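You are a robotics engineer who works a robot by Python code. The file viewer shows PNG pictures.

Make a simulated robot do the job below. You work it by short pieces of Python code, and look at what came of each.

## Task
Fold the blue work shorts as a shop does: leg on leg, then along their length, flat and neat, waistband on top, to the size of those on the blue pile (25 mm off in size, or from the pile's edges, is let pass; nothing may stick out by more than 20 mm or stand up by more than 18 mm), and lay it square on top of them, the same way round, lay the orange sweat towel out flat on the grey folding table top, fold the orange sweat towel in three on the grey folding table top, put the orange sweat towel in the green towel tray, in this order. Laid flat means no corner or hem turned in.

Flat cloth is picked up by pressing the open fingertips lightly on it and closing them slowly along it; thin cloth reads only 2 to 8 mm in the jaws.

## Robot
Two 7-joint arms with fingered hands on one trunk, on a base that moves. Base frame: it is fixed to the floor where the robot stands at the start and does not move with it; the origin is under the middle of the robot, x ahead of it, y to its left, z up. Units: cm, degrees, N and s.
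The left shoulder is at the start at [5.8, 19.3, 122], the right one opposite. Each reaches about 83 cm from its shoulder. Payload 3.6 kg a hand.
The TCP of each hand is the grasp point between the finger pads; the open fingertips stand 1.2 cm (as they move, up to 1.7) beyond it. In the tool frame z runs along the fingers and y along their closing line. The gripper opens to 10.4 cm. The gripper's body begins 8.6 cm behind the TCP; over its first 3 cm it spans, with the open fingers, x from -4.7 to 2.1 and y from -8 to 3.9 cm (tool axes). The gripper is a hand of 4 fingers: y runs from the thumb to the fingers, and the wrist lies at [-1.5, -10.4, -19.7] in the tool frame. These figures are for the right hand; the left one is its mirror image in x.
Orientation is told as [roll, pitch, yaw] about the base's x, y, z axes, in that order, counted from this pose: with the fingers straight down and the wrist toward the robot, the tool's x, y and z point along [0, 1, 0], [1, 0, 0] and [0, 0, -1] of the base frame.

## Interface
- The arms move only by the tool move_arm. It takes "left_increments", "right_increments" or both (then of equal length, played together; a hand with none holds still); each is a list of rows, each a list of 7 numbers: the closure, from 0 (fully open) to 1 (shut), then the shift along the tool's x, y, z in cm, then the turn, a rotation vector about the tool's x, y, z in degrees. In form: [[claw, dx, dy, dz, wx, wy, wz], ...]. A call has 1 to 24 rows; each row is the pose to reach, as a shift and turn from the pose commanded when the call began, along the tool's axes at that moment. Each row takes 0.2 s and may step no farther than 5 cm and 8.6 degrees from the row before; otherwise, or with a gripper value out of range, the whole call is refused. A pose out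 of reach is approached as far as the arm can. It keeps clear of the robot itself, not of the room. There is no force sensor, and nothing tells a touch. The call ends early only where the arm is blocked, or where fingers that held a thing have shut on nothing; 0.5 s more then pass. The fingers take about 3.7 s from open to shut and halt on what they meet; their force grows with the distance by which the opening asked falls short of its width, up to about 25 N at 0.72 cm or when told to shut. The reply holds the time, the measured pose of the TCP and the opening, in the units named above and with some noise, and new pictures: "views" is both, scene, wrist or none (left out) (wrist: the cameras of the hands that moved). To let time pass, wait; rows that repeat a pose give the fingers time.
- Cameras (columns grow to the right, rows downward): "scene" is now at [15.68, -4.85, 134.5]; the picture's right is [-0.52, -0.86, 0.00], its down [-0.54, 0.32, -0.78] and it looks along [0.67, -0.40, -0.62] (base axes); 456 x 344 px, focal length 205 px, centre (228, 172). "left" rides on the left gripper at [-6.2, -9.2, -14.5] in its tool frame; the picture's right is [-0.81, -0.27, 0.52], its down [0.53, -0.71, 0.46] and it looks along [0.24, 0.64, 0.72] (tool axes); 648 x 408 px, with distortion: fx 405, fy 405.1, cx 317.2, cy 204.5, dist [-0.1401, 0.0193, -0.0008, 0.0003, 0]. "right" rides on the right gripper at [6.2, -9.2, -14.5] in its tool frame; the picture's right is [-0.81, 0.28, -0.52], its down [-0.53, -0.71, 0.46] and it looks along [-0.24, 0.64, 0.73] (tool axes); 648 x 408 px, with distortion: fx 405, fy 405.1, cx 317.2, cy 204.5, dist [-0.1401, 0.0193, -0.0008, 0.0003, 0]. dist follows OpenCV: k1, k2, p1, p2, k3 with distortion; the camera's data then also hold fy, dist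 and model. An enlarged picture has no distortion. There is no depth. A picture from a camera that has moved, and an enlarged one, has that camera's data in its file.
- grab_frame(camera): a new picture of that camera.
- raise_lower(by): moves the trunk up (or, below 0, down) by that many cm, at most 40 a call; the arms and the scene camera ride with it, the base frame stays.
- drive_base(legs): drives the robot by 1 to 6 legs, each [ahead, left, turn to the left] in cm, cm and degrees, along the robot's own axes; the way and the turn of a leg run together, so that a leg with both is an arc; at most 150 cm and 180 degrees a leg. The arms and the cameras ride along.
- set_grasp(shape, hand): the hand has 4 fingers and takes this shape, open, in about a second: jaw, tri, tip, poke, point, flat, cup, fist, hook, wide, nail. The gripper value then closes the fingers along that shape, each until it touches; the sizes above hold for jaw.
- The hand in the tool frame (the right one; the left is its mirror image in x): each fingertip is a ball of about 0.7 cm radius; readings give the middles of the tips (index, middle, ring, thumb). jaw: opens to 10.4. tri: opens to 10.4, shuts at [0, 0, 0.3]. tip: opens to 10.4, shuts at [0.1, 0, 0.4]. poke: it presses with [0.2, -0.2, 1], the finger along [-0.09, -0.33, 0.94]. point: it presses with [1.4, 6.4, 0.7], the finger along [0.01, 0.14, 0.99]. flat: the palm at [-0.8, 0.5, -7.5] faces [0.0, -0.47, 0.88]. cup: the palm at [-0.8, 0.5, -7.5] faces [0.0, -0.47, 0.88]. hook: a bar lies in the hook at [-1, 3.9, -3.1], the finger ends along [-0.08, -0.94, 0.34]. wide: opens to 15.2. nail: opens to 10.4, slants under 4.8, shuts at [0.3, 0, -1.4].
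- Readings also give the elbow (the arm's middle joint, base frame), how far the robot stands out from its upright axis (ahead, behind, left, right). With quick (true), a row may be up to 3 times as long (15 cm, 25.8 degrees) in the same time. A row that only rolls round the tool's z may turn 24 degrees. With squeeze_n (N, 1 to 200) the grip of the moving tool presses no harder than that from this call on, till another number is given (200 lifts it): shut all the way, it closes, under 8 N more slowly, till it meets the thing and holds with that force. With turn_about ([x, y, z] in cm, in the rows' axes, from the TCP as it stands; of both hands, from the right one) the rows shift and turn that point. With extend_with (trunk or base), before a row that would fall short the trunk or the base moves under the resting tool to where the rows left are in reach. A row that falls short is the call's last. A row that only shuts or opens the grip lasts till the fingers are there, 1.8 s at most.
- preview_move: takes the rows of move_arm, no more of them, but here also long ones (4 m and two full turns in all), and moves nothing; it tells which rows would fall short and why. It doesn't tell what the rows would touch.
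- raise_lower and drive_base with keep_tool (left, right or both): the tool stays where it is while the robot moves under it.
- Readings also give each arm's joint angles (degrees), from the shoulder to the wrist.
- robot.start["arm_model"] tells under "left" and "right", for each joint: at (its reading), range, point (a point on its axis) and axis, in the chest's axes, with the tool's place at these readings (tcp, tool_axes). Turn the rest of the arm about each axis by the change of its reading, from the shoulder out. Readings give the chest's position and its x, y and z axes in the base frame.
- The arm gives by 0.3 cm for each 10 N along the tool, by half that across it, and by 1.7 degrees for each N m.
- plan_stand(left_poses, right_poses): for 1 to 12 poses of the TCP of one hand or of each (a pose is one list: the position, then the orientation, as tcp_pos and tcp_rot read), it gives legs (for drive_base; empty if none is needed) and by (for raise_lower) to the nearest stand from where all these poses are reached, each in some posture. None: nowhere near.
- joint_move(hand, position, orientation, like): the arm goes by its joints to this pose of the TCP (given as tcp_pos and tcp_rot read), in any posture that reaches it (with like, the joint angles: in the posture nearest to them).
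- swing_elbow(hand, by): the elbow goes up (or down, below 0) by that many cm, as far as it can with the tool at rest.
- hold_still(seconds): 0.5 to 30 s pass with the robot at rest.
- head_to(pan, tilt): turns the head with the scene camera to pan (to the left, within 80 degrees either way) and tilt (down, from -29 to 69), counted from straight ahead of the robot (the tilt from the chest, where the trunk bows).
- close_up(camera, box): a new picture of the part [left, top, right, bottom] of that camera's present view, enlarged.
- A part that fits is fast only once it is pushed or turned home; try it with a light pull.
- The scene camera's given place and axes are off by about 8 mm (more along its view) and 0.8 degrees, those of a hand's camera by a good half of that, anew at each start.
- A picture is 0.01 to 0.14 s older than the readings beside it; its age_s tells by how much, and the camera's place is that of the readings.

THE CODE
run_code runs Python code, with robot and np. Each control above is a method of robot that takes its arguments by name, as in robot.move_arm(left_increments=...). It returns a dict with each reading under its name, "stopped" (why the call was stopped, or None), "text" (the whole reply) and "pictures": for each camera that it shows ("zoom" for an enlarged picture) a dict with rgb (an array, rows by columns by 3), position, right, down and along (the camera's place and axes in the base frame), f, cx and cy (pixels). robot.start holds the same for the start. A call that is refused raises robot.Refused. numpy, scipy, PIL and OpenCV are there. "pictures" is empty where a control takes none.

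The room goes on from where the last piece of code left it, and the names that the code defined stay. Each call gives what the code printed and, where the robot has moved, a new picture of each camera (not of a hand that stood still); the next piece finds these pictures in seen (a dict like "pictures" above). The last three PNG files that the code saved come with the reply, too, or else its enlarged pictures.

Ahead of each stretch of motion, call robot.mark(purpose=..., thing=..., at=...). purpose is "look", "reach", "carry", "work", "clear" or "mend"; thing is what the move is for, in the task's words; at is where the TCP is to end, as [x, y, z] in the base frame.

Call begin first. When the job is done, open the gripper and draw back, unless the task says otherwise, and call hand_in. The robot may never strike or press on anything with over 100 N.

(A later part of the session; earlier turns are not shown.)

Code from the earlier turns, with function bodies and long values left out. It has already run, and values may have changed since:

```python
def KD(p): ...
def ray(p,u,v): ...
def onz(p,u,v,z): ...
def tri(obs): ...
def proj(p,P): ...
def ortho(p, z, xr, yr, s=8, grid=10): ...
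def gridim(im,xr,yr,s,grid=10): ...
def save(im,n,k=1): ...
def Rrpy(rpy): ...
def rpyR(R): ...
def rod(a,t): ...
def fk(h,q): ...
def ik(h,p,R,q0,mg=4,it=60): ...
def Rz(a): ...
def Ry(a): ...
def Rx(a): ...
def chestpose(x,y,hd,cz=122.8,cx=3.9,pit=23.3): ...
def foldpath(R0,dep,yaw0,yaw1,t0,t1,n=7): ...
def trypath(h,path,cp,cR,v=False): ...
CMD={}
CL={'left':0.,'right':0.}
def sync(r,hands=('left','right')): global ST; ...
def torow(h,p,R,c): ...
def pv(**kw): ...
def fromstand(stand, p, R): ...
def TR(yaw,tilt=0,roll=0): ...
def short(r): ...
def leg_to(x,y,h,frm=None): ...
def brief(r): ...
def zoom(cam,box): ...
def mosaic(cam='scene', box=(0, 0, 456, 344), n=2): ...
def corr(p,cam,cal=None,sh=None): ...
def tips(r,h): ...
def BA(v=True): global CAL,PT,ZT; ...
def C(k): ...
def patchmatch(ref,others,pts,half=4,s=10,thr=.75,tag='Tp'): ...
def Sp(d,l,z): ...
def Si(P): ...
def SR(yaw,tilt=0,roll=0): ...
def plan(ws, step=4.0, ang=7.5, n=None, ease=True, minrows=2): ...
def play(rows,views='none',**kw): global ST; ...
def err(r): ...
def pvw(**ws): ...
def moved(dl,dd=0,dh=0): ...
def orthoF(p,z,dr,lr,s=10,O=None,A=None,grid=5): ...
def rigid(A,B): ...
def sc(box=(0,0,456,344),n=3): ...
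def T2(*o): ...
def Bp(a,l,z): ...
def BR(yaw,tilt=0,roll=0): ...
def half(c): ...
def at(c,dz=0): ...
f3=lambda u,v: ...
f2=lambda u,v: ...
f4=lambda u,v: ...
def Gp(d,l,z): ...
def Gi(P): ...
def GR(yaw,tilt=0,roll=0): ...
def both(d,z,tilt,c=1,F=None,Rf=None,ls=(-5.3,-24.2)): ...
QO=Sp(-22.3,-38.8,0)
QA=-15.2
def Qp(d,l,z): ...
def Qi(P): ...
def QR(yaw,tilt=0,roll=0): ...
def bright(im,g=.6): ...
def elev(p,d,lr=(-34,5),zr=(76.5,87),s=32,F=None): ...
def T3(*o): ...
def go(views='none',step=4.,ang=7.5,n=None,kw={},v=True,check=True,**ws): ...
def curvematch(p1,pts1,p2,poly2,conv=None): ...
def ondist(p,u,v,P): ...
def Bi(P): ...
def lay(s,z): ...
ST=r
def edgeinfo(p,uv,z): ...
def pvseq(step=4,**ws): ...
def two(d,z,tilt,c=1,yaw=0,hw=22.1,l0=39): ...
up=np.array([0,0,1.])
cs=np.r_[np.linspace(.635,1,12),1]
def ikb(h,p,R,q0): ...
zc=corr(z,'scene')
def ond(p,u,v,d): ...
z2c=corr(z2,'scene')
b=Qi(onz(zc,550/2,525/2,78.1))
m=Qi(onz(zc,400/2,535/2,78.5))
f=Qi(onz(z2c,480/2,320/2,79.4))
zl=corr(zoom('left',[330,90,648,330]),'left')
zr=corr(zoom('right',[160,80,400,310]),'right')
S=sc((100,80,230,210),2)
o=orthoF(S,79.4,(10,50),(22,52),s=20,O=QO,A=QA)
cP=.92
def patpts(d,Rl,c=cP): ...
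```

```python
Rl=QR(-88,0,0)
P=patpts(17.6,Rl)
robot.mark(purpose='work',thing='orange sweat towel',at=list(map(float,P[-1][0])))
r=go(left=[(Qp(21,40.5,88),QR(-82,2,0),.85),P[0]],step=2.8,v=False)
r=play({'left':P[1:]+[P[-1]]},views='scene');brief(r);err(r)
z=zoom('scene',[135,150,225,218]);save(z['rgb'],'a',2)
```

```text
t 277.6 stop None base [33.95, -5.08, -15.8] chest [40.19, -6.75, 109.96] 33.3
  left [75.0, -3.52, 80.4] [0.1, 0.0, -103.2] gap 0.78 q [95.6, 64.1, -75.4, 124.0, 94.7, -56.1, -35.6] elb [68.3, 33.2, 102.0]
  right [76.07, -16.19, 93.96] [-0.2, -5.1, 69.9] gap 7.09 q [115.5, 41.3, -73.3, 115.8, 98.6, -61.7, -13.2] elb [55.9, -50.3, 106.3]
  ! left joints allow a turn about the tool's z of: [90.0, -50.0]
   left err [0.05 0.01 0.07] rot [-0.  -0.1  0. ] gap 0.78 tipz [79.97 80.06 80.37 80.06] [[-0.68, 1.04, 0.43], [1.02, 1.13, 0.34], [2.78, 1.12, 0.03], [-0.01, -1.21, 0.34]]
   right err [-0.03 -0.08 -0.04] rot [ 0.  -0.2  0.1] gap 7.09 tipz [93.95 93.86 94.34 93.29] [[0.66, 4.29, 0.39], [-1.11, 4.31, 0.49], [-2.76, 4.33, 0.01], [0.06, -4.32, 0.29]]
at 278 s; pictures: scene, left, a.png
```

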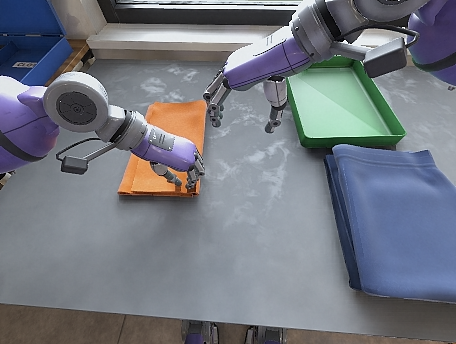

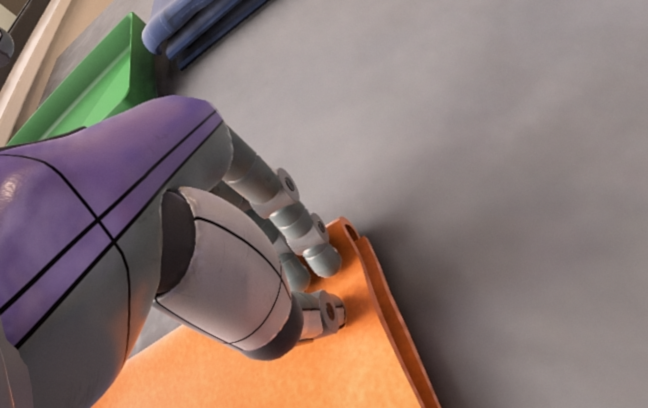

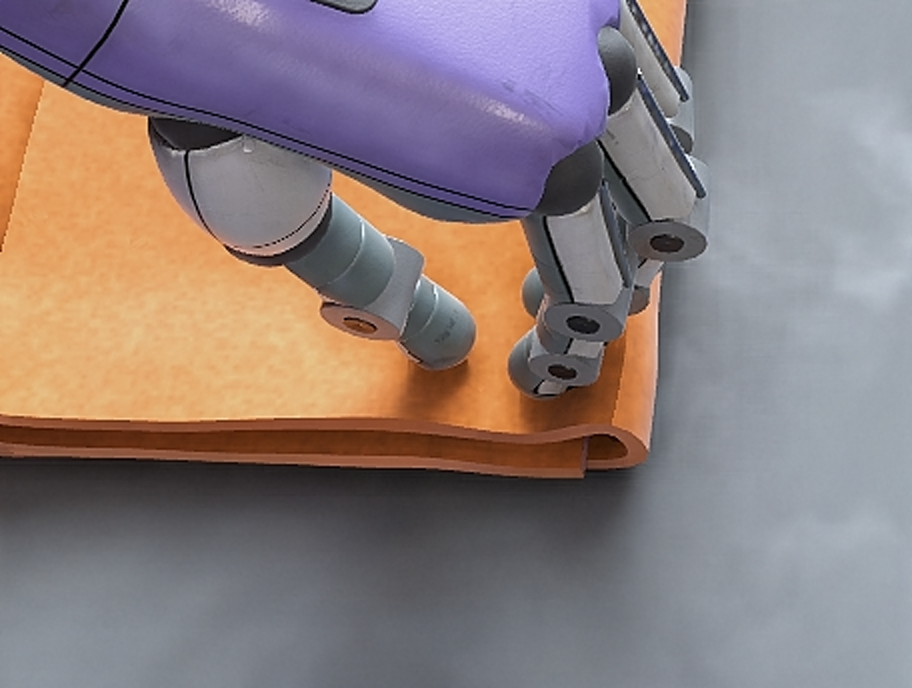

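```python
Rl2=QR(-80,0,0)
P2=patpts(39.6,Rl2)
robot.mark(purpose='work',thing='orange sweat towel',at=list(map(float,P2[-1][0])))
r=go(left=[(Qp(18.2,32,83),Rl,cP),(Qp(29,35,85),QR(-84),cP),P2[0]],step=3.5,v=False)
r=play({'left':P2[1:]+[P2[-1]]},views='scene');brief(r);err(r)
z=zoom('scene',[105,90,245,210]);save(z['rgb'],'a',2)
```

```text
t 281.1 stop None base [33.95, -5.08, -15.8] chest [40.18, -6.75, 109.95] 33.3
  left [96.22, -9.26, 80.41] [0.0, -0.1, -95.4] gap 0.82 q [104.3, 34.6, -71.5, 66.2, 103.1, -67.9, -56.9] elb [76.2, 19.2, 100.8]
  right [76.07, -16.18, 93.97] [-0.2, -5.1, 69.9] gap 7.09 q [115.5, 41.3, -73.3, 115.8, 98.6, -61.8, -13.2] elb [55.9, -50.3, 106.3]
  ! left joints allow a turn about the tool's z of: [40.0, -140.0]
   left err [0.04 0.04 0.08] rot [-0.1  0.  -0.2] gap 0.82 tipz [80.02 80.07 80.38 80.07] [[-0.66, 1.03, 0.39], [1.02, 1.13, 0.34], [2.78, 1.12, 0.03], [-0.01, -1.21, 0.34]]
   right err [-0.03 -0.07 -0.03] rot [ 0.  -0.2  0.1] gap 7.09 tipz [93.96 93.87 94.35 93.3 ] [[0.66, 4.29, 0.39], [-1.11, 4.31, 0.49], [-2.76, 4.33, 0.01], [0.06, -4.32, 0.29]]
at 281 s; pictures: scene, left, a.png
```

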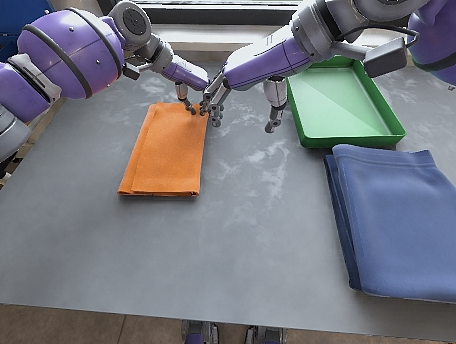

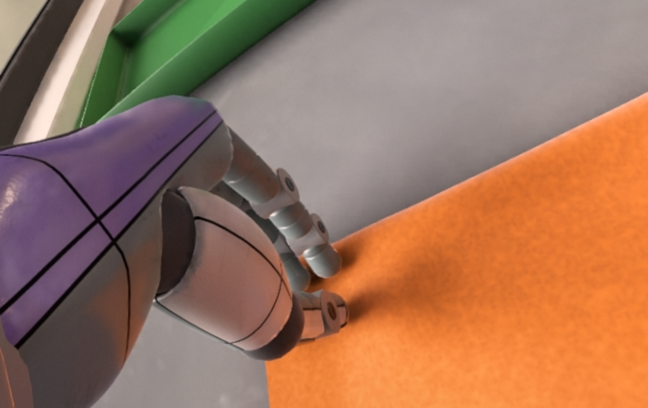

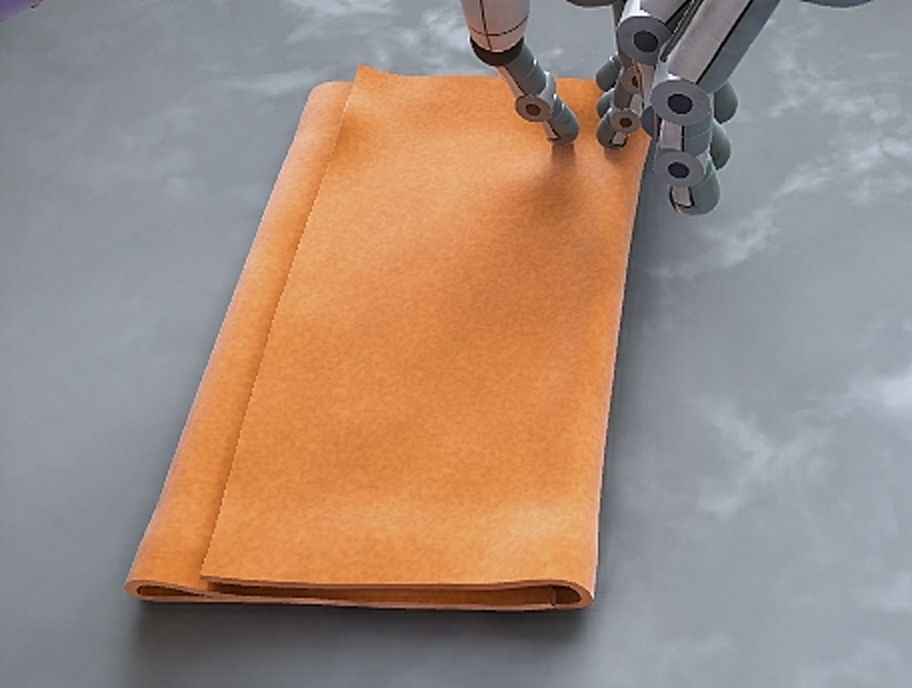

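```python
print(ST['text'])
def stand(d,l,turn): 
    p=Qp(d,l,0);return (p[0],p[1],QA+turn)
def ikst(h,S_,p,R,q0):
    p2,R2=fromstand(S_,p,R);q,e,el=ikb(h,p2,R2,q0);return q,e
qR=[110,20,-75,70,100,-70,-45];qL=[105,32,-72,60,107,-74,-60]
for h,yaw,q0,opts in (('right',94.5,qR,[(l,t) for l in (-5,5,12,19.5) for t in (0,15,30)]),('left',-85.5,qL,[(l,t) for l in (-5,-15,-22) for t in (0,-15,-30)])):
    for l,t in opts:
        print(h,l,t,[ikst(h,stand(-21,l,t),Qp(47.5,-5.3,z),QR(yaw),q0) for z in (80.5,93)])
```

```text
time: 281.1
left_tcp_pos: [96.22, -9.26, 80.41]
left_tcp_rot: [0.0, -0.1, -95.4]
left_finger_gap: 0.82
left_shape: jaw
left_fingertips: [[-0.66, 1.03, 0.39], [1.02, 1.13, 0.34], [2.78, 1.12, 0.03], [-0.01, -1.21, 0.34]]
left_joint angles: [104.3, 34.6, -71.5, 66.2, 103.1, -67.9, -56.9]
left_elbow: [76.2, 19.2, 100.8]
right_tcp_pos: [76.07, -16.18, 93.97]
right_tcp_rot: [-0.2, -5.1, 69.9]
right_finger_gap: 7.09
right_shape: jaw
right_fingertips: [[0.66, 4.29, 0.39], [-1.11, 4.31, 0.49], [-2.76, 4.33, 0.01], [0.06, -4.32, 0.29]]
right_joint angles: [115.5, 41.3, -73.3, 115.8, 98.6, -61.8, -13.2]
right_elbow: [55.9, -50.3, 106.3]
left joints allow a turn about the tool's z of: [40.0, -140.0]
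trunk travel left (down, up): [-31.9, 21.7]
robot x, y, heading: [33.95, -5.08, -15.8]
stands out: [66.0, 28.0, 42.0, 45.0]
chest position: [40.18, -6.75, 109.95]
chest axes: [[0.8053, -0.2247, -0.5487], [0.2687, 0.9632, 0.0], [0.5285, -0.1474, 0.836]]
head pan, tilt: [5.0, 58.0]
right -5 0 [(array([112.,   4., -76.,  26., 109., -73., -80.]), np.float64(2.88)), (array([123.,   4., -74.,  26., 111., -83., -73.]), np.float64(2.43))]
right -5 15 [(array([109.,  26., -69.,  36., 107., -77., -76.]), np.float64(0.02)), (array([120.,  28., -69.,  40., 107., -86., -67.]), np.float64(0.01))]
right -5 30 [(array([101.,  55., -67.,  60., 111., -71., -68.]), np.float64(0.0)), (array([114.,  56., -65.,  63., 109., -84., -59.]), np.float64(0.0))]
right 5 0 [(array([114.,   4., -74.,   6., 111., -84., -97.]), np.float64(2.57)), (array([126.,   5., -73.,   6., 111., -94., -90.]), np.float64(2.18))]
right 5 15 [(array([107.,  36., -68.,  37., 109., -82., -84.]), np.float64(0.01)), (array([119.,  38., -68.,  41., 109., -92., -74.]), np.float64(0.0))]
right 5 30 [(array([ 98.,  64., -66.,  57., 117., -76., -79.]), np.float64(0.0)), (array([112.,  66., -62.,  60., 112., -90., -69.]), np.float64(0.0))]
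right 12 0 [(array([ 115.,   11.,  -73.,    6.,  111.,  -88., -102.]), np.float64(2.97)), (array([126.,  11., -71.,   6., 108., -97., -95.]), np.float64(2.6))]
right 12 15 [(array([108.,  38., -68.,  28., 110., -87., -94.]), np.float64(0.01)), (array([121.,  41., -67.,  33., 108., -97., -83.]), np.float64(0.01))]
right 12 30 [(array([ 97.,  68., -66.,  50., 120., -81., -89.]), np.float64(0.0)), (array([112.,  70., -62.,  53., 113., -95., -78.]), np.float64(0.0))]
right 19.5 0 [(array([ 115.,   17.,  -71.,    6.,  108.,  -91., -107.]), np.float64(4.05)), (array([ 126.,   17.,  -68.,    6.,  104., -101., -100.]), np.float64(3.7))]
right 19.5 15 [(array([ 113.,   35.,  -64.,    6.,  104.,  -95., -111.]), np.float64(0.9)), (array([ 125.,   38.,  -68.,   11.,  104., -104., -100.]), np.float64(0.5))]
right 19.5 30 [(array([ 100.,   67.,  -66.,   32.,  120.,  -91., -102.]), np.float64(0.0)), (array([ 115.,   69.,  -61.,   37.,  108., -104.,  -91.]), np.float64(0.01))]
left -5 0 [(array([112.,   3., -77.,  25., 109., -69., -72.]), np.float64(1.98)), (array([124.,   0., -72.,  19., 107., -80., -68.]), np.float64(4.1))]
left -5 -15 [(array([107.,  30., -71.,  47., 104., -69., -62.]), np.float64(0.0)), (array([119.,  31., -70.,  50., 105., -79., -54.]), np.float64(0.01))]
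left -5 -30 [(array([100.,  57., -68.,  67., 108., -64., -56.]), np.float64(0.0)), (array([114.,  59., -66.,  69., 107., -77., -47.]), np.float64(0.0))]
left -15 0 [(array([112.,   9., -71.,  18., 107., -77., -83.]), np.float64(3.03)), (array([125.,   7., -70.,  15., 107., -87., -78.]), np.float64(0.68))]
left -15 -15 [(array([105.,  40., -68.,  48., 108., -74., -71.]), np.float64(0.01)), (array([118.,  42., -68.,  51., 108., -84., -62.]), np.float64(0.0))]
left -15 -30 [(array([ 96.,  67., -65.,  65., 115., -68., -68.]), np.float64(0.01)), (array([111.,  69., -63.,  67., 111., -82., -58.]), np.float64(0.0))]
left -22 0 [(array([112.,  18., -73.,  23., 110., -79., -86.]), np.float64(2.6)), (array([124.,  16., -70.,  18., 107., -90., -81.]), np.float64(2.86))]
left -22 -15 [(array([105.,  44., -67.,  43., 110., -79., -79.]), np.float64(0.01)), (array([118.,  46., -67.,  46., 109., -89., -70.]), np.float64(0.01))]
left -22 -30 [(array([ 94.,  71., -64.,  59., 120., -73., -78.]), np.float64(0.01)), (array([110.,  73., -62.,  61., 113., -87., -67.]), np.float64(0.01))]
at 281 s; pictures: none, as the robot has not moved
```

```python
for k,v in list(globals().items()):
    if isinstance(v,(tuple,list)) and len(v)==3 and all(isinstance(x,(int,float,np.floating)) for x in v) and k[0] in 'BS':
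        print(k,np.round(v,1),Qi(np.array([v[0],v[1],0.])).round(1),round(v[2]-QA,1))
print(robot.start['text'][:1500] if 'text' in robot.start else robot.start.keys())
for d,l,t in [(-23,5,22),(-23,8,25),(-24,8,28),(-24,5,28),(-25,5,32),(-24,10,30)]:
    S_=stand(d,l,t)
    print(d,l,t,'tray',[ikst('right',S_,Qp(47.5,-5.3,z),QR(94.5),qR) for z in (80.5,95)])
    print('      pick',[ikst('right',S_,Qp(29,37.3,z),QR(90),qR) for z in (80.2,95)])
```

```text
B [ 33.8  -4.8 -15.6] [-21.8  19.8   0. ] -0.4
time: 0.0
left_tcp_pos: [58.24, 1.99, 109.57]
left_tcp_rot: [0.0, 0.0, 0.0]
left_finger_gap: 10.37
left_shape: jaw
left_fingertips: [[-0.55, 5.81, 0.28], [1.03, 5.92, 0.41], [2.72, 6.05, 0.03], [0.01, -5.89, 0.24]]
left_joint angles: [103.1, 19.5, -62.6, 93.2, 46.3, -97.7, 59.5]
left_elbow: [35.8, 27.3, 117.9]
right_tcp_pos: [35.72, -32.22, 102.5]
right_tcp_rot: [-0.1, 0.0, 0.0]
right_finger_gap: 10.37
right_shape: jaw
right_fingertips: [[0.6, 5.79, 0.25], [-1.12, 5.88, 0.46], [-2.77, 5.88, 0.01], [-0.06, -5.88, 0.17]]
right_joint angles: [-0.3, 65.1, 37.1, 143.8, 62.0, -85.1, 35.7]
right_elbow: [3.2, -48.3, 110.4]
trunk travel left (down, up): [-44.9, 8.7]
robot x, y, heading: [0.08, 0.15, 0.1]
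stands out: [66.0, 26.0, 34.0, 56.0]
chest position: [3.92, -0.0, 122.76]
chest axes: [[0.9183, 0.0, -0.3959], [0.0, 1.0, 0.0], [0.3959, 0.0, 0.9183]]
head pan, tilt: [-31.1, 38.7]
-23 5 22 tray [(array([106.,  43., -67.,  35., 111., -83., -86.]), np.float64(0.01)), (array([122.,  45., -66.,  38., 108., -95., -76.]), np.float64(0.0))]
      pick [(array([109.,   9., -82.,  64.,  85., -53., -18.]), np.float64(0.0)), (array([123.,  10., -77.,  66.,  92., -66., -13.]), np.float64(0.01))]
-23 8 25 tray [(array([104.,  51., -66.,  37., 113., -84., -89.]), np.float64(0.02)), (array([121.,  52., -65.,  40., 108., -97., -78.]), np.float64(0.01))]
      pick [(array([108.,  21., -82.,  76.,  83., -53., -13.]), np.float64(0.0)), (array([122.,  21., -76.,  77.,  91., -66.,  -9.]), np.float64(0.01))]
-24 8 28 tray [(array([104.,  53., -66.,  33., 114., -85., -91.]), np.float64(0.01)), (array([121.,  55., -65.,  36., 107., -98., -80.]), np.float64(0.0))]
      pick [(array([107.,  25., -81.,  77.,  84., -53., -14.]), np.float64(0.0)), (array([121.,  25., -76.,  78.,  91., -66., -10.]), np.float64(0.01))]
-24 5 28 tray [(array([104.,  52., -66.,  37., 113., -82., -87.]), np.float64(0.02)), (array([120.,  53., -65.,  40., 108., -96., -76.]), np.float64(0.01))]
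      pick [(array([108.,  19., -81.,  70.,  84., -53., -15.]), np.float64(0.0)), (array([122.,  19., -76.,  71.,  91., -66., -11.]), np.float64(0.01))]
-25 5 32 tray [(array([103.,  56., -66.,  35., 115., -83., -89.]), np.float64(0.01)), (array([120.,  57., -63.,  38., 107., -97., -78.]), np.float64(0.0))]
      pick [(array([108.,  25., -80.,  72.,  84., -53., -15.]), np.float64(0.0)), (array([122.,  25., -76.,  74.,  91., -66., -11.]), np.float64(0.01))]
-24 10 30 tray [(array([103.,  57., -66.,  32., 115., -86., -94.]), np.float64(0.0)), (array([ 121.,   59.,  -63.,   36.,  106., -100.,  -82.]), np.float64(0.01))]
      pick [(array([106.,  32., -80.,  83.,  83., -53., -12.]), np.float64(0.01)), (array([121.,  32., -75.,  85.,  91., -67.,  -8.]), np.float64(0.01))]
at 281 s; pictures: none, as the robot has not moved
```

```python
pk=Qp(17,49,97)
robot.mark(purpose='clear',thing='orange sweat towel',at=list(map(float,pk)))
r=go(left=[(Qp(39.2,32.3,83.5),Rl2,.9),(Qp(31,41,92),QR(-62,5),.6),(pk,QR(-40,10),.3)],step=3.5,views='scene')
z=zoom('scene',[105,90,245,210]);save(z['rgb'],'a',2)
```

```text
t 284.4 stop None base [33.95, -5.08, -15.8] chest [40.2, -6.75, 109.96] 33.3
  left [78.96, 13.17, 97.08] [0.1, -10.2, -55.4] gap 7.33 q [109.7, 107.2, -66.3, 132.6, 112.8, -49.3, -17.3] elb [49.2, 42.5, 111.6]
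  right [76.07, -16.2, 93.95] [-0.2, -5.1, 69.9] gap 7.09 q [115.5, 41.3, -73.3, 115.8, 98.6, -61.7, -13.2] elb [55.9, -50.3, 106.3]
  ! left joints allow a turn about the tool's z of: [190.0, -30.0]
   left err [ 0.09 -0.02  0.08] rot [-0.1 -0.2 -0.2] gap 7.33 tipz [97.5  97.5  97.82 95.98] [[-0.6, 4.29, 0.34], [1.1, 4.28, 0.35], [2.82, 4.36, 0.04], [0.0, -4.43, 0.32]]
   right err [-0.03 -0.09 -0.05] rot [ 0.  -0.2  0.1] gap 7.09 tipz [93.94 93.85 94.33 93.28] [[0.66, 4.29, 0.39], [-1.11, 4.31, 0.49], [-2.76, 4.33, 0.01], [0.06, -4.32, 0.29]]
at 284 s; pictures: scene, left, a.png
```

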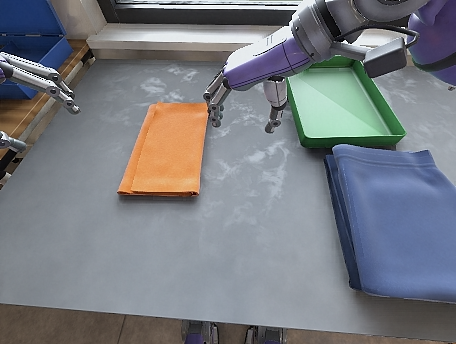

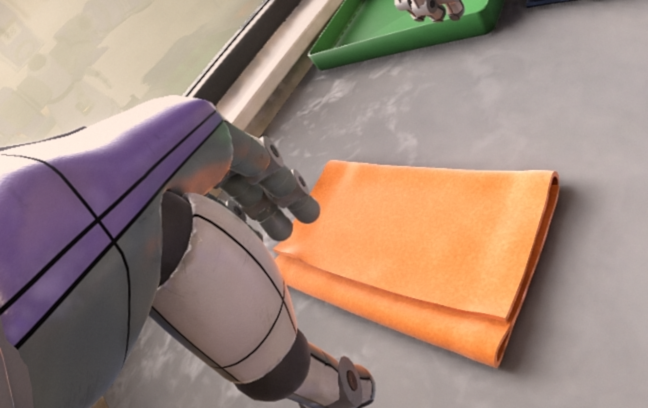

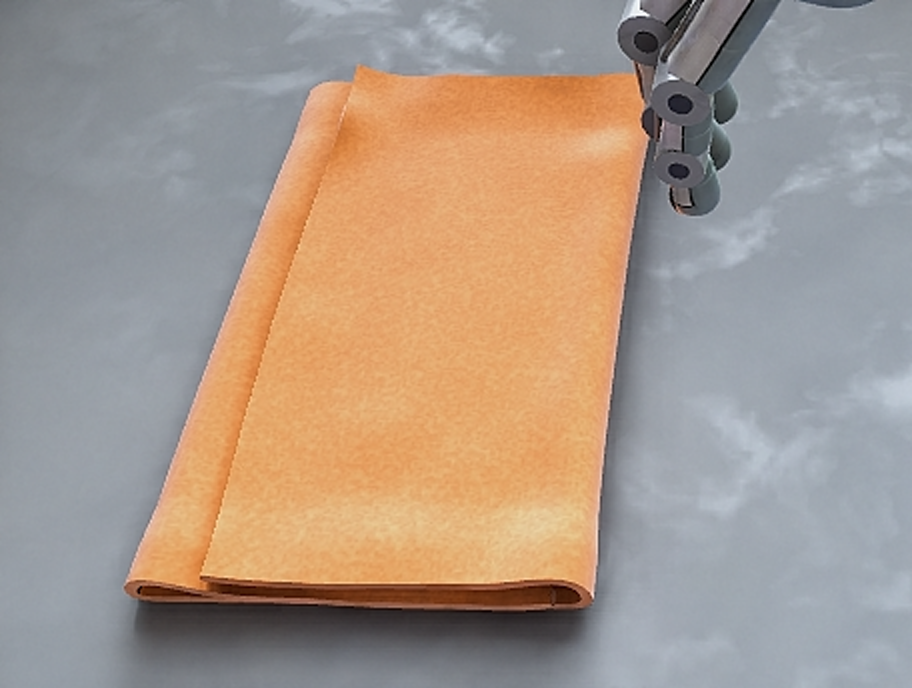

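```python
S=sc((100,80,230,210),2)
o=orthoF(S,79.2,(10,50),(22,52),s=20,O=QO,A=QA);save(o if isinstance(o,np.ndarray) else o[0],'a')
S2=sc((275,45,415,160),2)
o=orthoF(S2,82.3,(25,70),(-25,15),s=18,O=QO,A=QA);save(o if isinstance(o,np.ndarray) else o[0],'b')
o=orthoF(S2,78.4,(25,70),(-25,15),s=18,O=QO,A=QA);save(o if isinstance(o,np.ndarray) else o[0],'c')
```

```text
at 284 s; pictures: a.png, b.png, c.png
```

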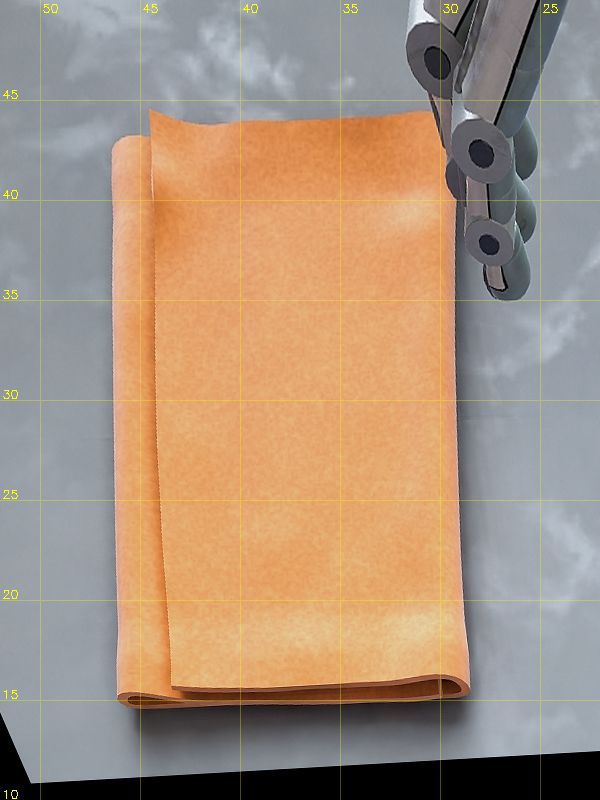

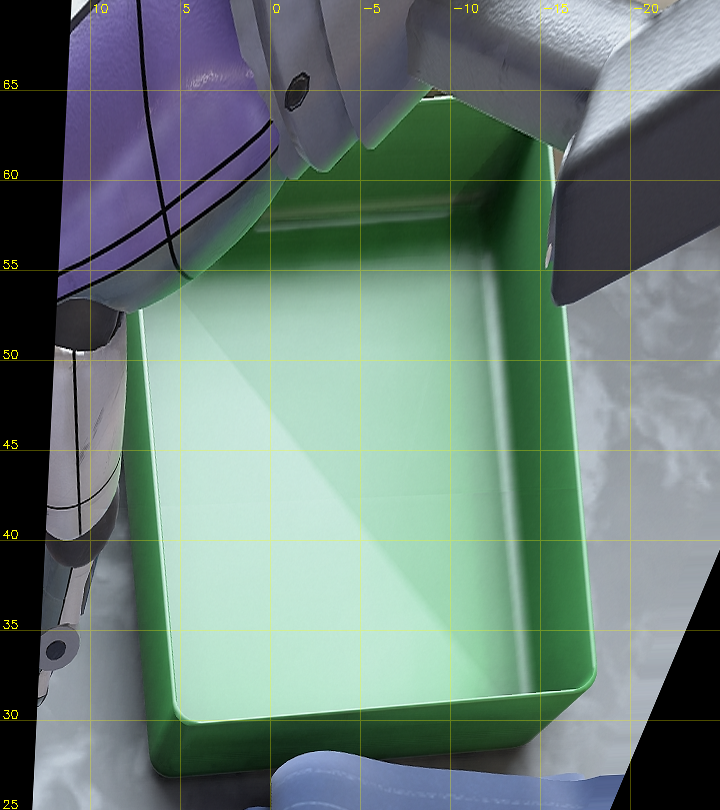

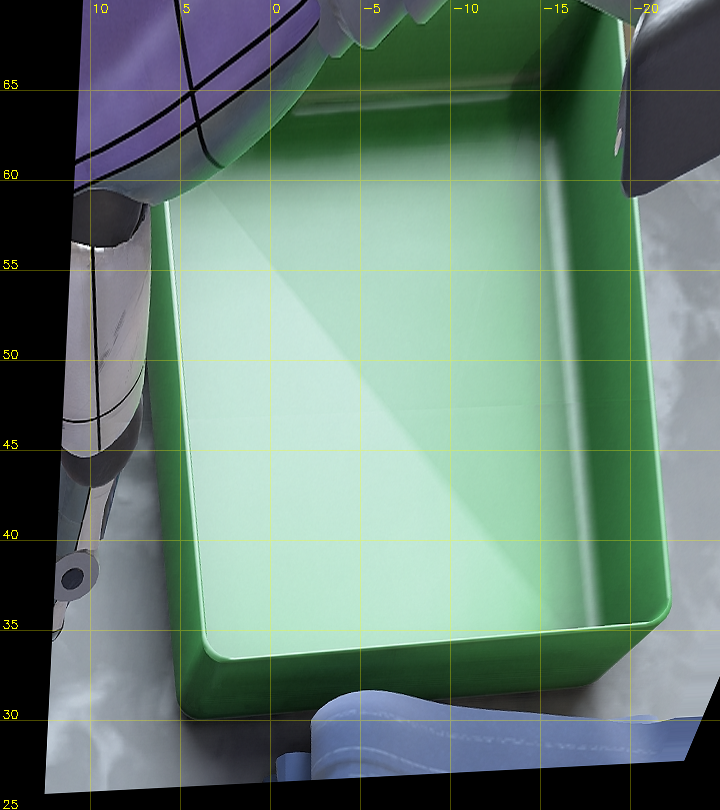

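```python
B=stand(-23.5,7,25)
print(leg_to(*B))
robot.mark(purpose='reach',thing='orange sweat towel',at=list(map(float,Qp(29.3,37.3,80.2))))
r=robot.drive_base(legs=[leg_to(*B)]);sync(r);brief(r)
print(Qi(np.array([*r['robot x, y, heading'][:2],0.])),r['robot x, y, heading'][2]-QA,{h:Qi(CMD[h][0]).round(1) for h in CMD})
```

```text
[-4.59240249628228, -11.999807697730173, 25.6]
t 286.4 stop None base [28.68, -16.77, 10.2] chest [35.25, -15.42, 109.96] 33.3
  left [61.58, 19.28, 97.11] [0.1, -10.2, -29.8] gap 7.33 q [109.7, 107.2, -66.3, 132.6, 112.8, -49.4, -17.3] elb [22.1, 32.9, 111.6]
  right [71.68, -8.42, 93.97] [-0.2, -5.1, 95.5] gap 7.1 q [115.5, 41.3, -73.3, 115.8, 98.6, -61.7, -13.2] elb [68.2, -47.9, 106.3]
[-23.58401848   6.93114099   0.        ] 25.4 {'left': array([-1.3, 50.3, 97.1]), 'right': array([15.7, 26.3, 94. ])}
at 286 s; pictures: scene, right, left
```

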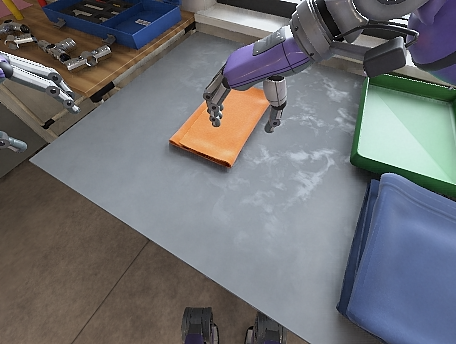

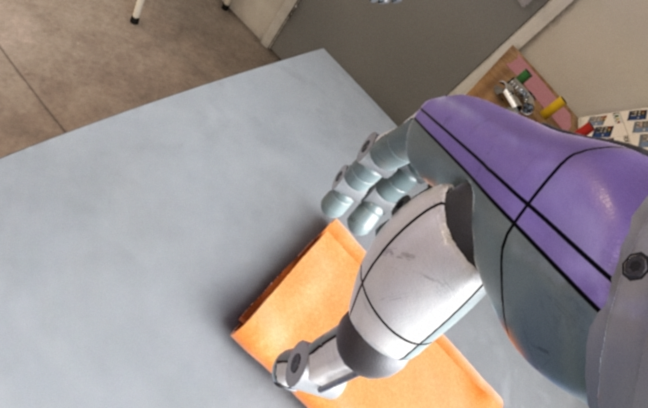

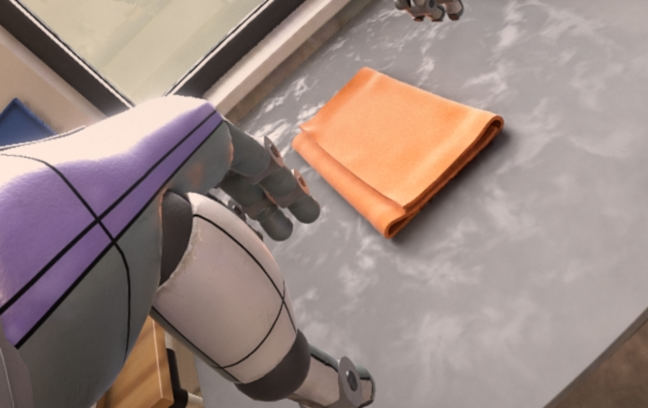

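```python
S=sc((155,70,285,180),2)
o=orthoF(S,79.2,(10,50),(22,52),s=20,O=QO,A=QA);save(o if isinstance(o,np.ndarray) else o[0],'a')
zl=corr(zoom('left',[270,50,530,255]),'left')
o=orthoF(zl,79.2,(10,50),(22,52),s=20,O=QO,A=QA);save(o if isinstance(o,np.ndarray) else o[0],'b')
print(cs)
```

```text
[0.635      0.66818182 0.70136364 0.73454545 0.76772727 0.80090909
 0.83409091 0.86727273 0.90045455 0.93363636 0.96681818 1.
 1.        ]
at 286 s; pictures: a.png, b.png
```

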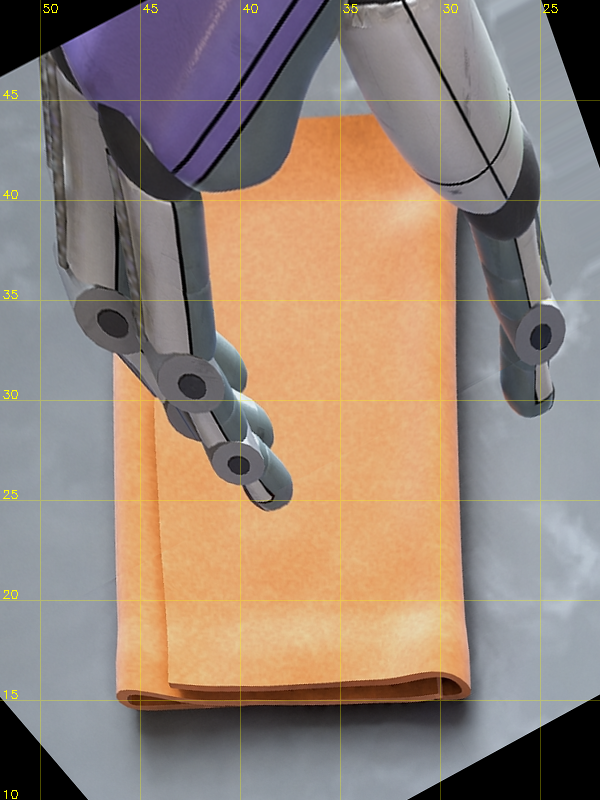

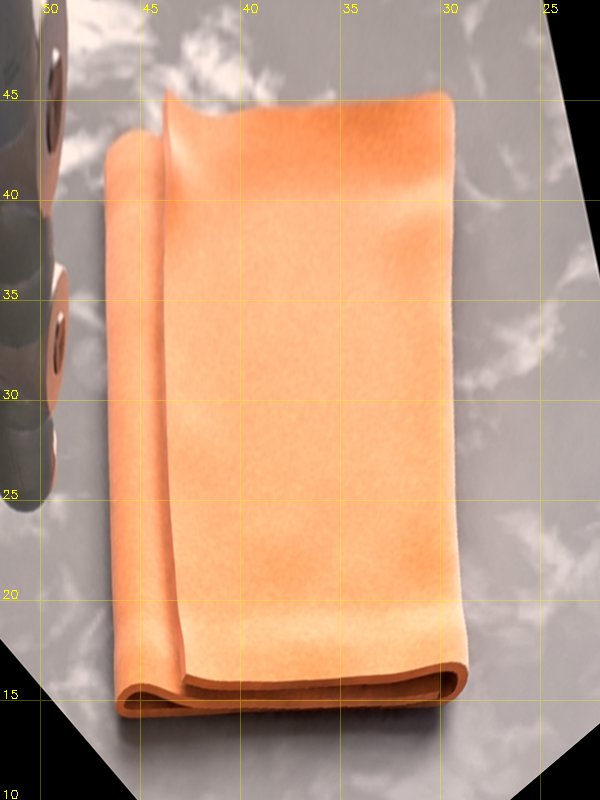

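```python
Rr=QR(91,0,0);c0=.15
G=Qp(29.0,37.15,80.15)
robot.mark(purpose='reach',thing='orange sweat towel',at=list(map(float,G)))
r=go(right=[(Qp(26,35,87.5),QR(95,1),c0),(up(G,3) if False else G+[0,0,3],Rr,c0)],step=3.5,v=False)
r=play({'right':[(G+[0,0,1.4],Rr,c0),(G+[0,0,.5],Rr,c0),(G,Rr,c0)]},views='both');brief(r);err(r)
zl=zoom('left',[270,20,530,225]);save(zl['rgb'],'a',1.5)
```

```text
t 289.2 stop None base [28.68, -16.8, 10.2] chest [35.24, -15.42, 109.94] 33.3
  left [61.55, 19.28, 97.1] [0.1, -10.2, -29.8] gap 7.33 q [109.7, 107.2, -66.2, 132.6, 112.8, -49.4, -17.3] elb [22.1, 32.9, 111.6]
  right [87.35, -1.38, 80.23] [-0.1, -0.1, 75.9] gap 8.72 q [107.7, 18.8, -80.9, 72.6, 84.5, -53.2, -16.6] elb [70.5, -36.2, 101.1]
  ! right joints allow a turn about the tool's z of: [140.0, -40.0]
   left err [-0.03  0.   -0.01] rot [0. 0. 0.] gap 7.33 tipz [97.52 97.52 97.84 96.  ] [[-0.6, 4.29, 0.34], [1.1, 4.28, 0.35], [2.82, 4.36, 0.04], [0.0, -4.43, 0.32]]
   right err [0.   0.02 0.08] rot [ 0.1 -0.1  0.1] gap 8.72 tipz [79.83 79.81 80.11 79.92] [[0.6, 5.11, 0.41], [-1.12, 5.08, 0.43], [-2.7, 5.07, 0.13], [-0.02, -5.23, 0.3]]
at 289 s; pictures: scene, right, a.png
```

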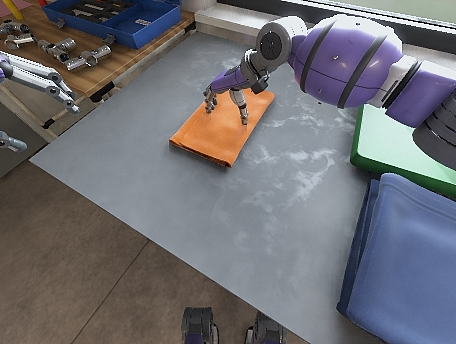

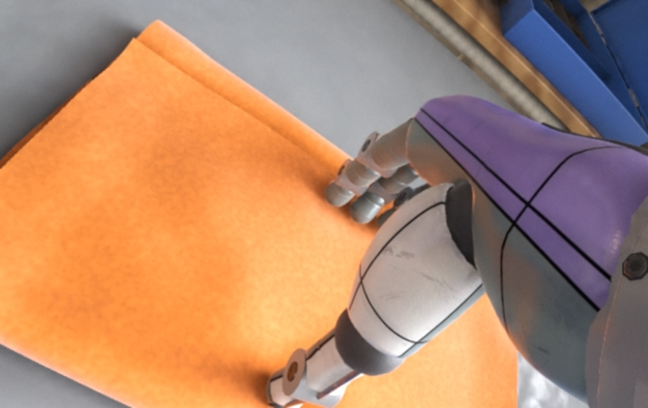

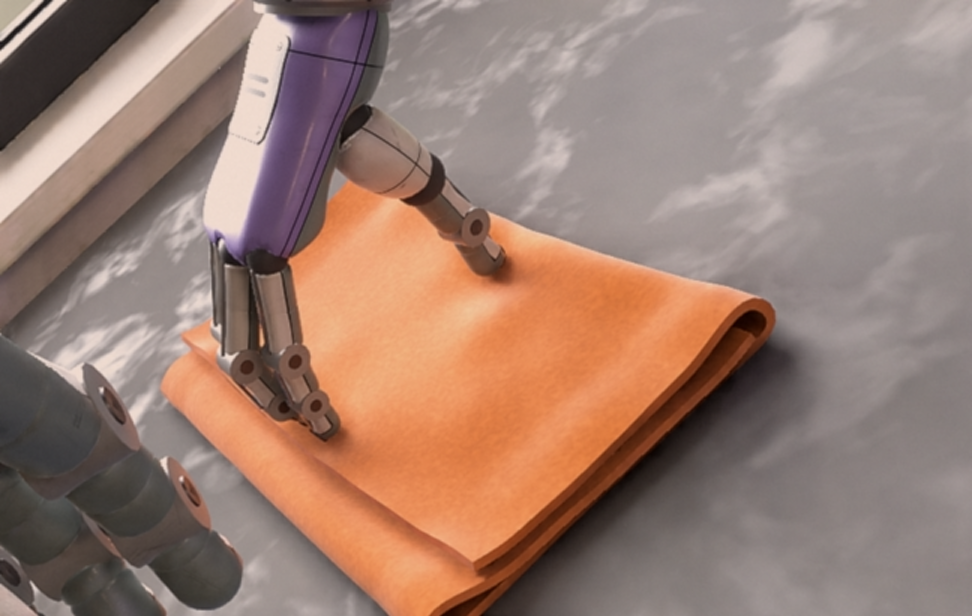

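```python
G2=G+[0,0,-.15]
robot.mark(purpose='reach',thing='orange sweat towel',at=list(map(float,G2)))
r=play({'right':[(G2,Rr,float(c)) for c in np.arange(.15,.56,.033)]},views='both');brief(r);err(r)
zl=zoom('left',[270,20,530,225]);save(zl['rgb'],'a',1.5)
z=zoom('scene',[160,75,290,175]);save(z['rgb'],'b',2)
```

```text
t 294.6 stop None base [28.68, -16.8, 10.2] chest [35.24, -15.41, 109.94] 33.3
  left [61.55, 19.29, 97.09] [0.1, -10.2, -29.8] gap 7.33 q [109.7, 107.2, -66.2, 132.6, 112.8, -49.4, -17.3] elb [22.1, 32.9, 111.5]
  right [87.35, -1.32, 80.16] [-0.1, -0.2, 75.9] gap 3.37 q [108.5, 18.9, -82.5, 72.5, 85.7, -52.2, -16.5] elb [70.6, -36.2, 101.39]
  ! right joints allow a turn about the tool's z of: [140.0, -40.0]
   left err [-0.03  0.01 -0.02] rot [0. 0. 0.] gap 7.33 tipz [97.51 97.51 97.83 95.99] [[-0.6, 4.29, 0.34], [1.1, 4.28, 0.35], [2.82, 4.36, 0.04], [0.0, -4.43, 0.32]]
   right err [0.   0.08 0.16] rot [ 0.2 -0.1  0.1] gap 3.37 tipz [79.95 79.83 80.15 79.95] [[0.53, 2.22, 0.22], [-1.05, 2.51, 0.34], [-2.62, 2.09, 0.02], [0.13, -1.85, 0.2]]
at 295 s; pictures: scene, right, a.png, b.png
```

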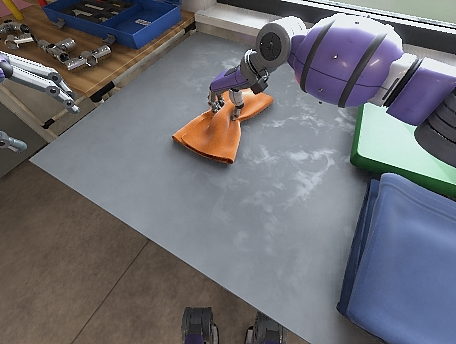

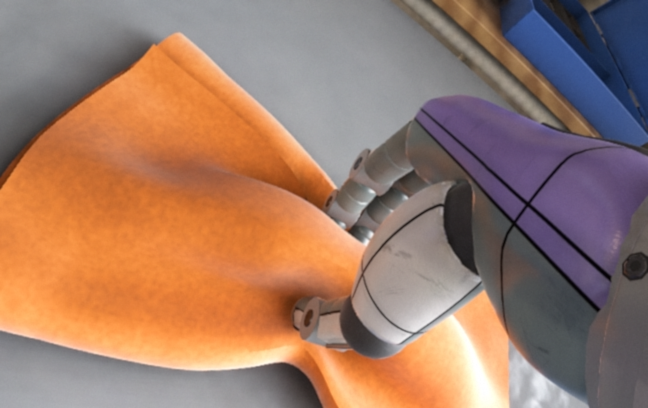

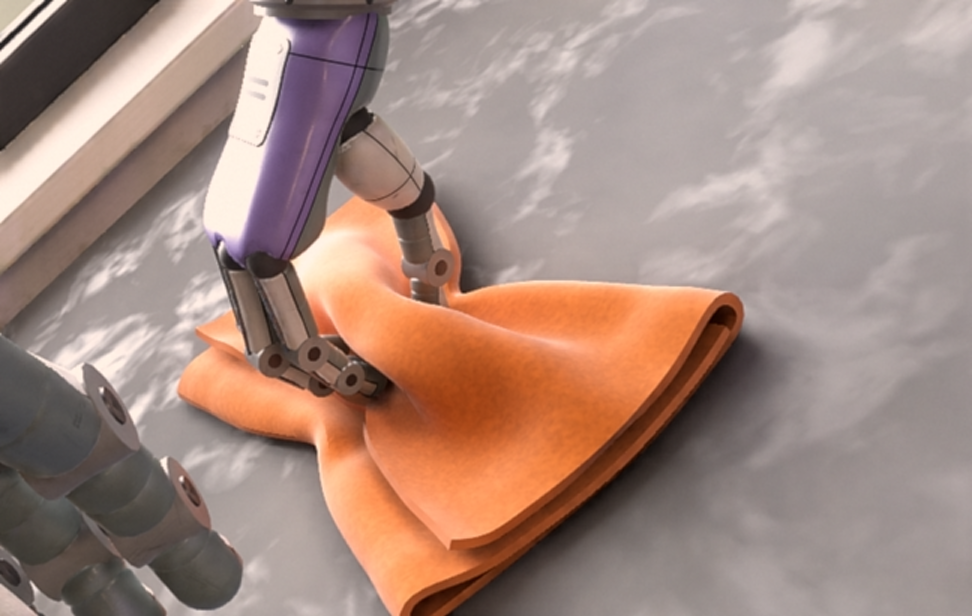

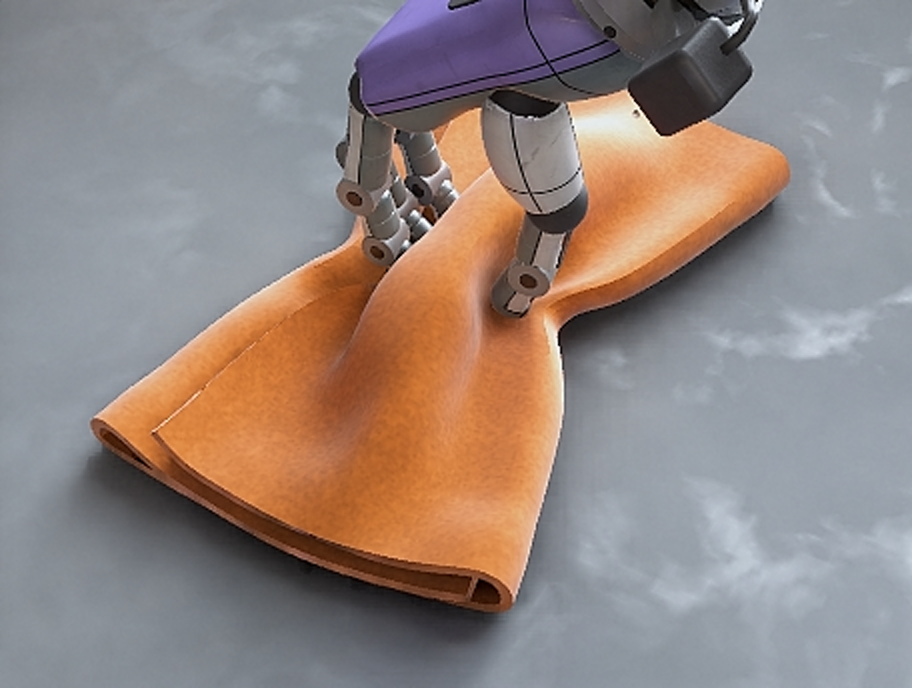

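```python
r=play({'right':[(G2+[0,0,min(.15,.03*i)],Rr,float(c)) for i,c in enumerate([.62,.68,.74,.80,.86,.93,1.])]},views='both',squeeze_n=12);brief(r);err(r)
zl=zoom('left',[270,20,530,225]);save(zl['rgb'],'a',1.5)
z=zoom('scene',[160,75,290,175]);save(z['rgb'],'b',2)
```

```text
t 297.3 stop None base [28.67, -16.8, 10.2] chest [35.24, -15.42, 109.94] 33.3
  left [61.55, 19.29, 97.1] [0.1, -10.2, -29.8] gap 7.33 q [109.7, 107.2, -66.2, 132.6, 112.8, -49.4, -17.3] elb [22.1, 32.9, 111.5]
  right [87.34, -1.39, 80.25] [-0.1, -0.2, 76.0] gap 2.32 q [108.5, 19.0, -82.4, 72.7, 85.7, -52.3, -16.5] elb [70.6, -36.3, 101.5]
  ! right joints allow a turn about the tool's z of: [140.0, -40.0]
   left err [-0.03  0.01 -0.01] rot [0. 0. 0.] gap 7.33 tipz [97.52 97.52 97.84 96.  ] [[-0.6, 4.29, 0.34], [1.1, 4.28, 0.35], [2.82, 4.36, 0.04], [0.0, -4.43, 0.32]]
   right err [-0.01  0.01  0.1 ] rot [ 0.2 -0.1  0.2] gap 2.32 tipz [79.88 79.84 80.17 80.07] [[0.6, 1.82, 0.38], [-1.07, 1.91, 0.42], [-2.78, 1.61, 0.09], [0.12, -1.34, 0.18]]
at 298 s; pictures: scene, right, a.png, b.png
```

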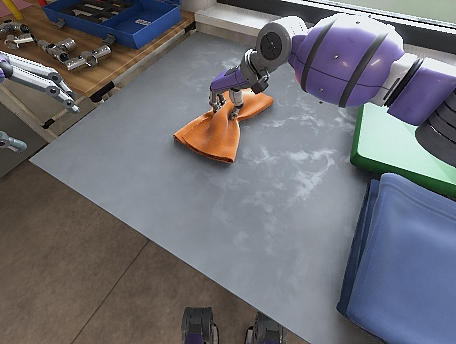

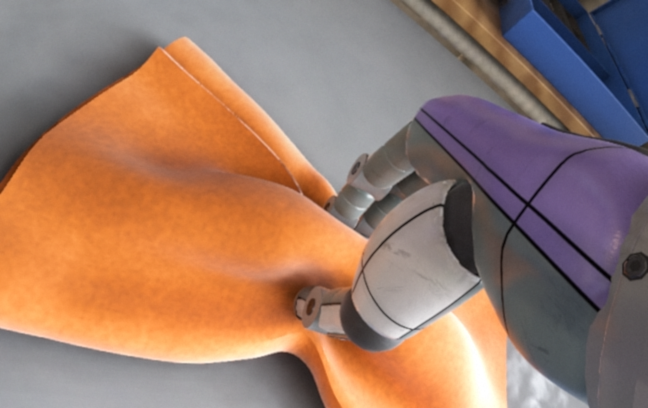

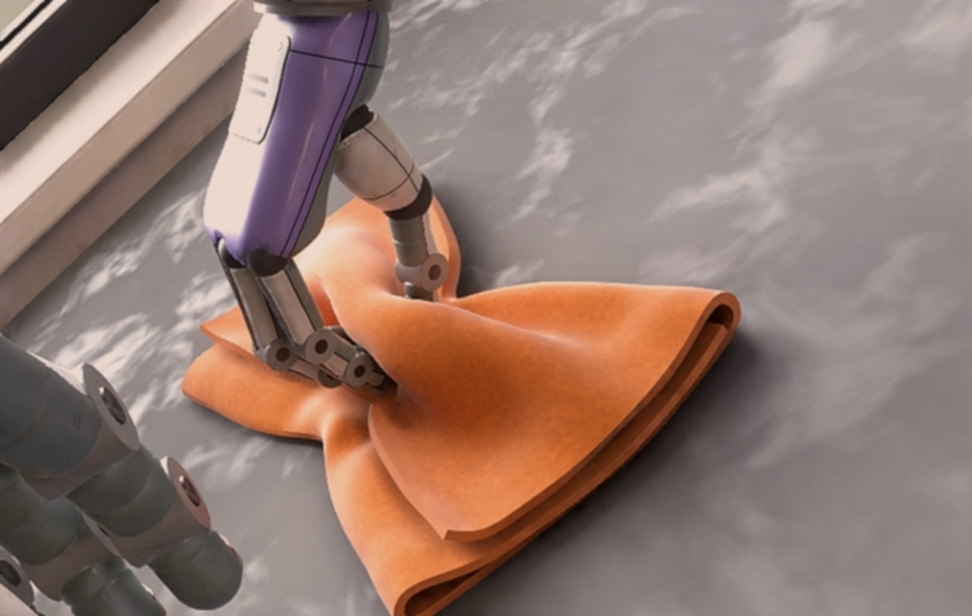

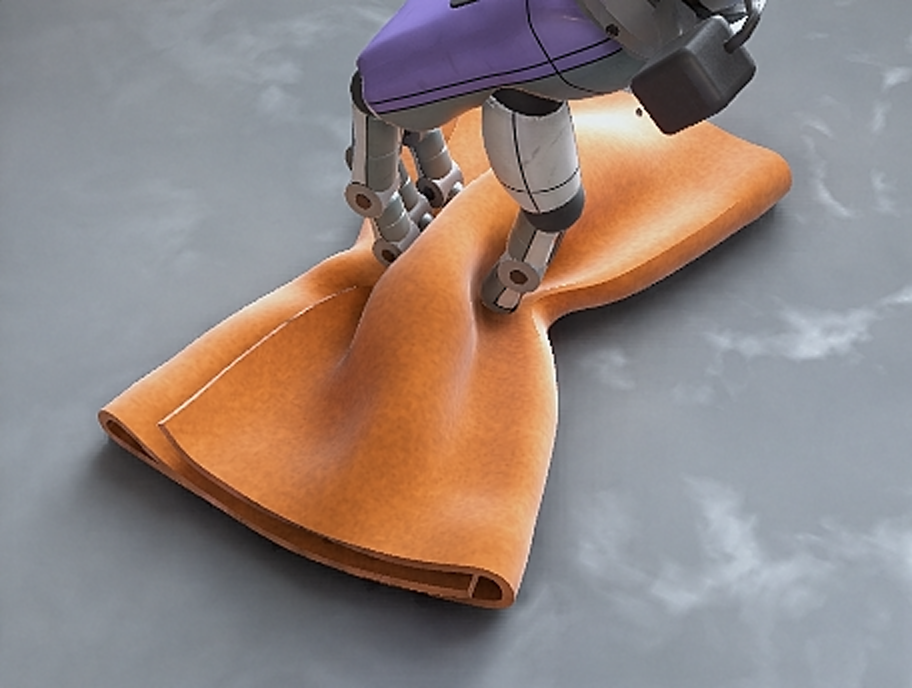

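```python
TC=Qp(47.3,-5.5,80.5)
robot.mark(purpose='carry',thing='orange sweat towel',at=list(map(float,TC)))
r=play({'right':[(G+[0,0,z_],Rr,1.) for z_ in (.8,2,3.5,5,6.5,8,9.5,10.5)]},views='both');brief(r);err(r)
zl=zoom('left',[250,0,530,225]);save(zl['rgb'],'a',1.5)
z=zoom('scene',[150,55,300,175]);save(z['rgb'],'b',2)
```

```text
t 299.6 stop None base [28.68, -16.8, 10.2] chest [35.27, -15.41, 109.91] 33.3
  left [61.57, 19.29, 97.09] [0.1, -10.2, -29.8] gap 7.33 q [109.7, 107.2, -66.2, 132.6, 112.9, -49.5, -17.3] elb [22.1, 32.9, 111.5]
  right [87.33, -1.4, 90.57] [-0.1, -0.1, 75.9] gap 2.03 q [118.1, 19.7, -78.6, 75.5, 90.3, -61.7, -12.5] elb [71.4, -36.5, 106.6]
  ! right joints allow a turn about the tool's z of: [140.0, -50.0]
   left err [-0.01  0.01 -0.02] rot [0. 0. 0.] gap 7.33 tipz [97.51 97.51 97.83 95.99] [[-0.6, 4.29, 0.34], [1.1, 4.28, 0.35], [2.82, 4.36, 0.04], [0.0, -4.43, 0.32]]
   right err [-0.02 -0.   -0.08] rot [ 0.1 -0.1  0.1] gap 2.03 tipz [90.23 90.24 90.55 90.33] [[0.65, 1.57, 0.34], [-1.12, 1.67, 0.33], [-2.76, 1.38, 0.03], [0.19, -1.46, 0.24]]
at 300 s; pictures: scene, right, a.png, b.png
```

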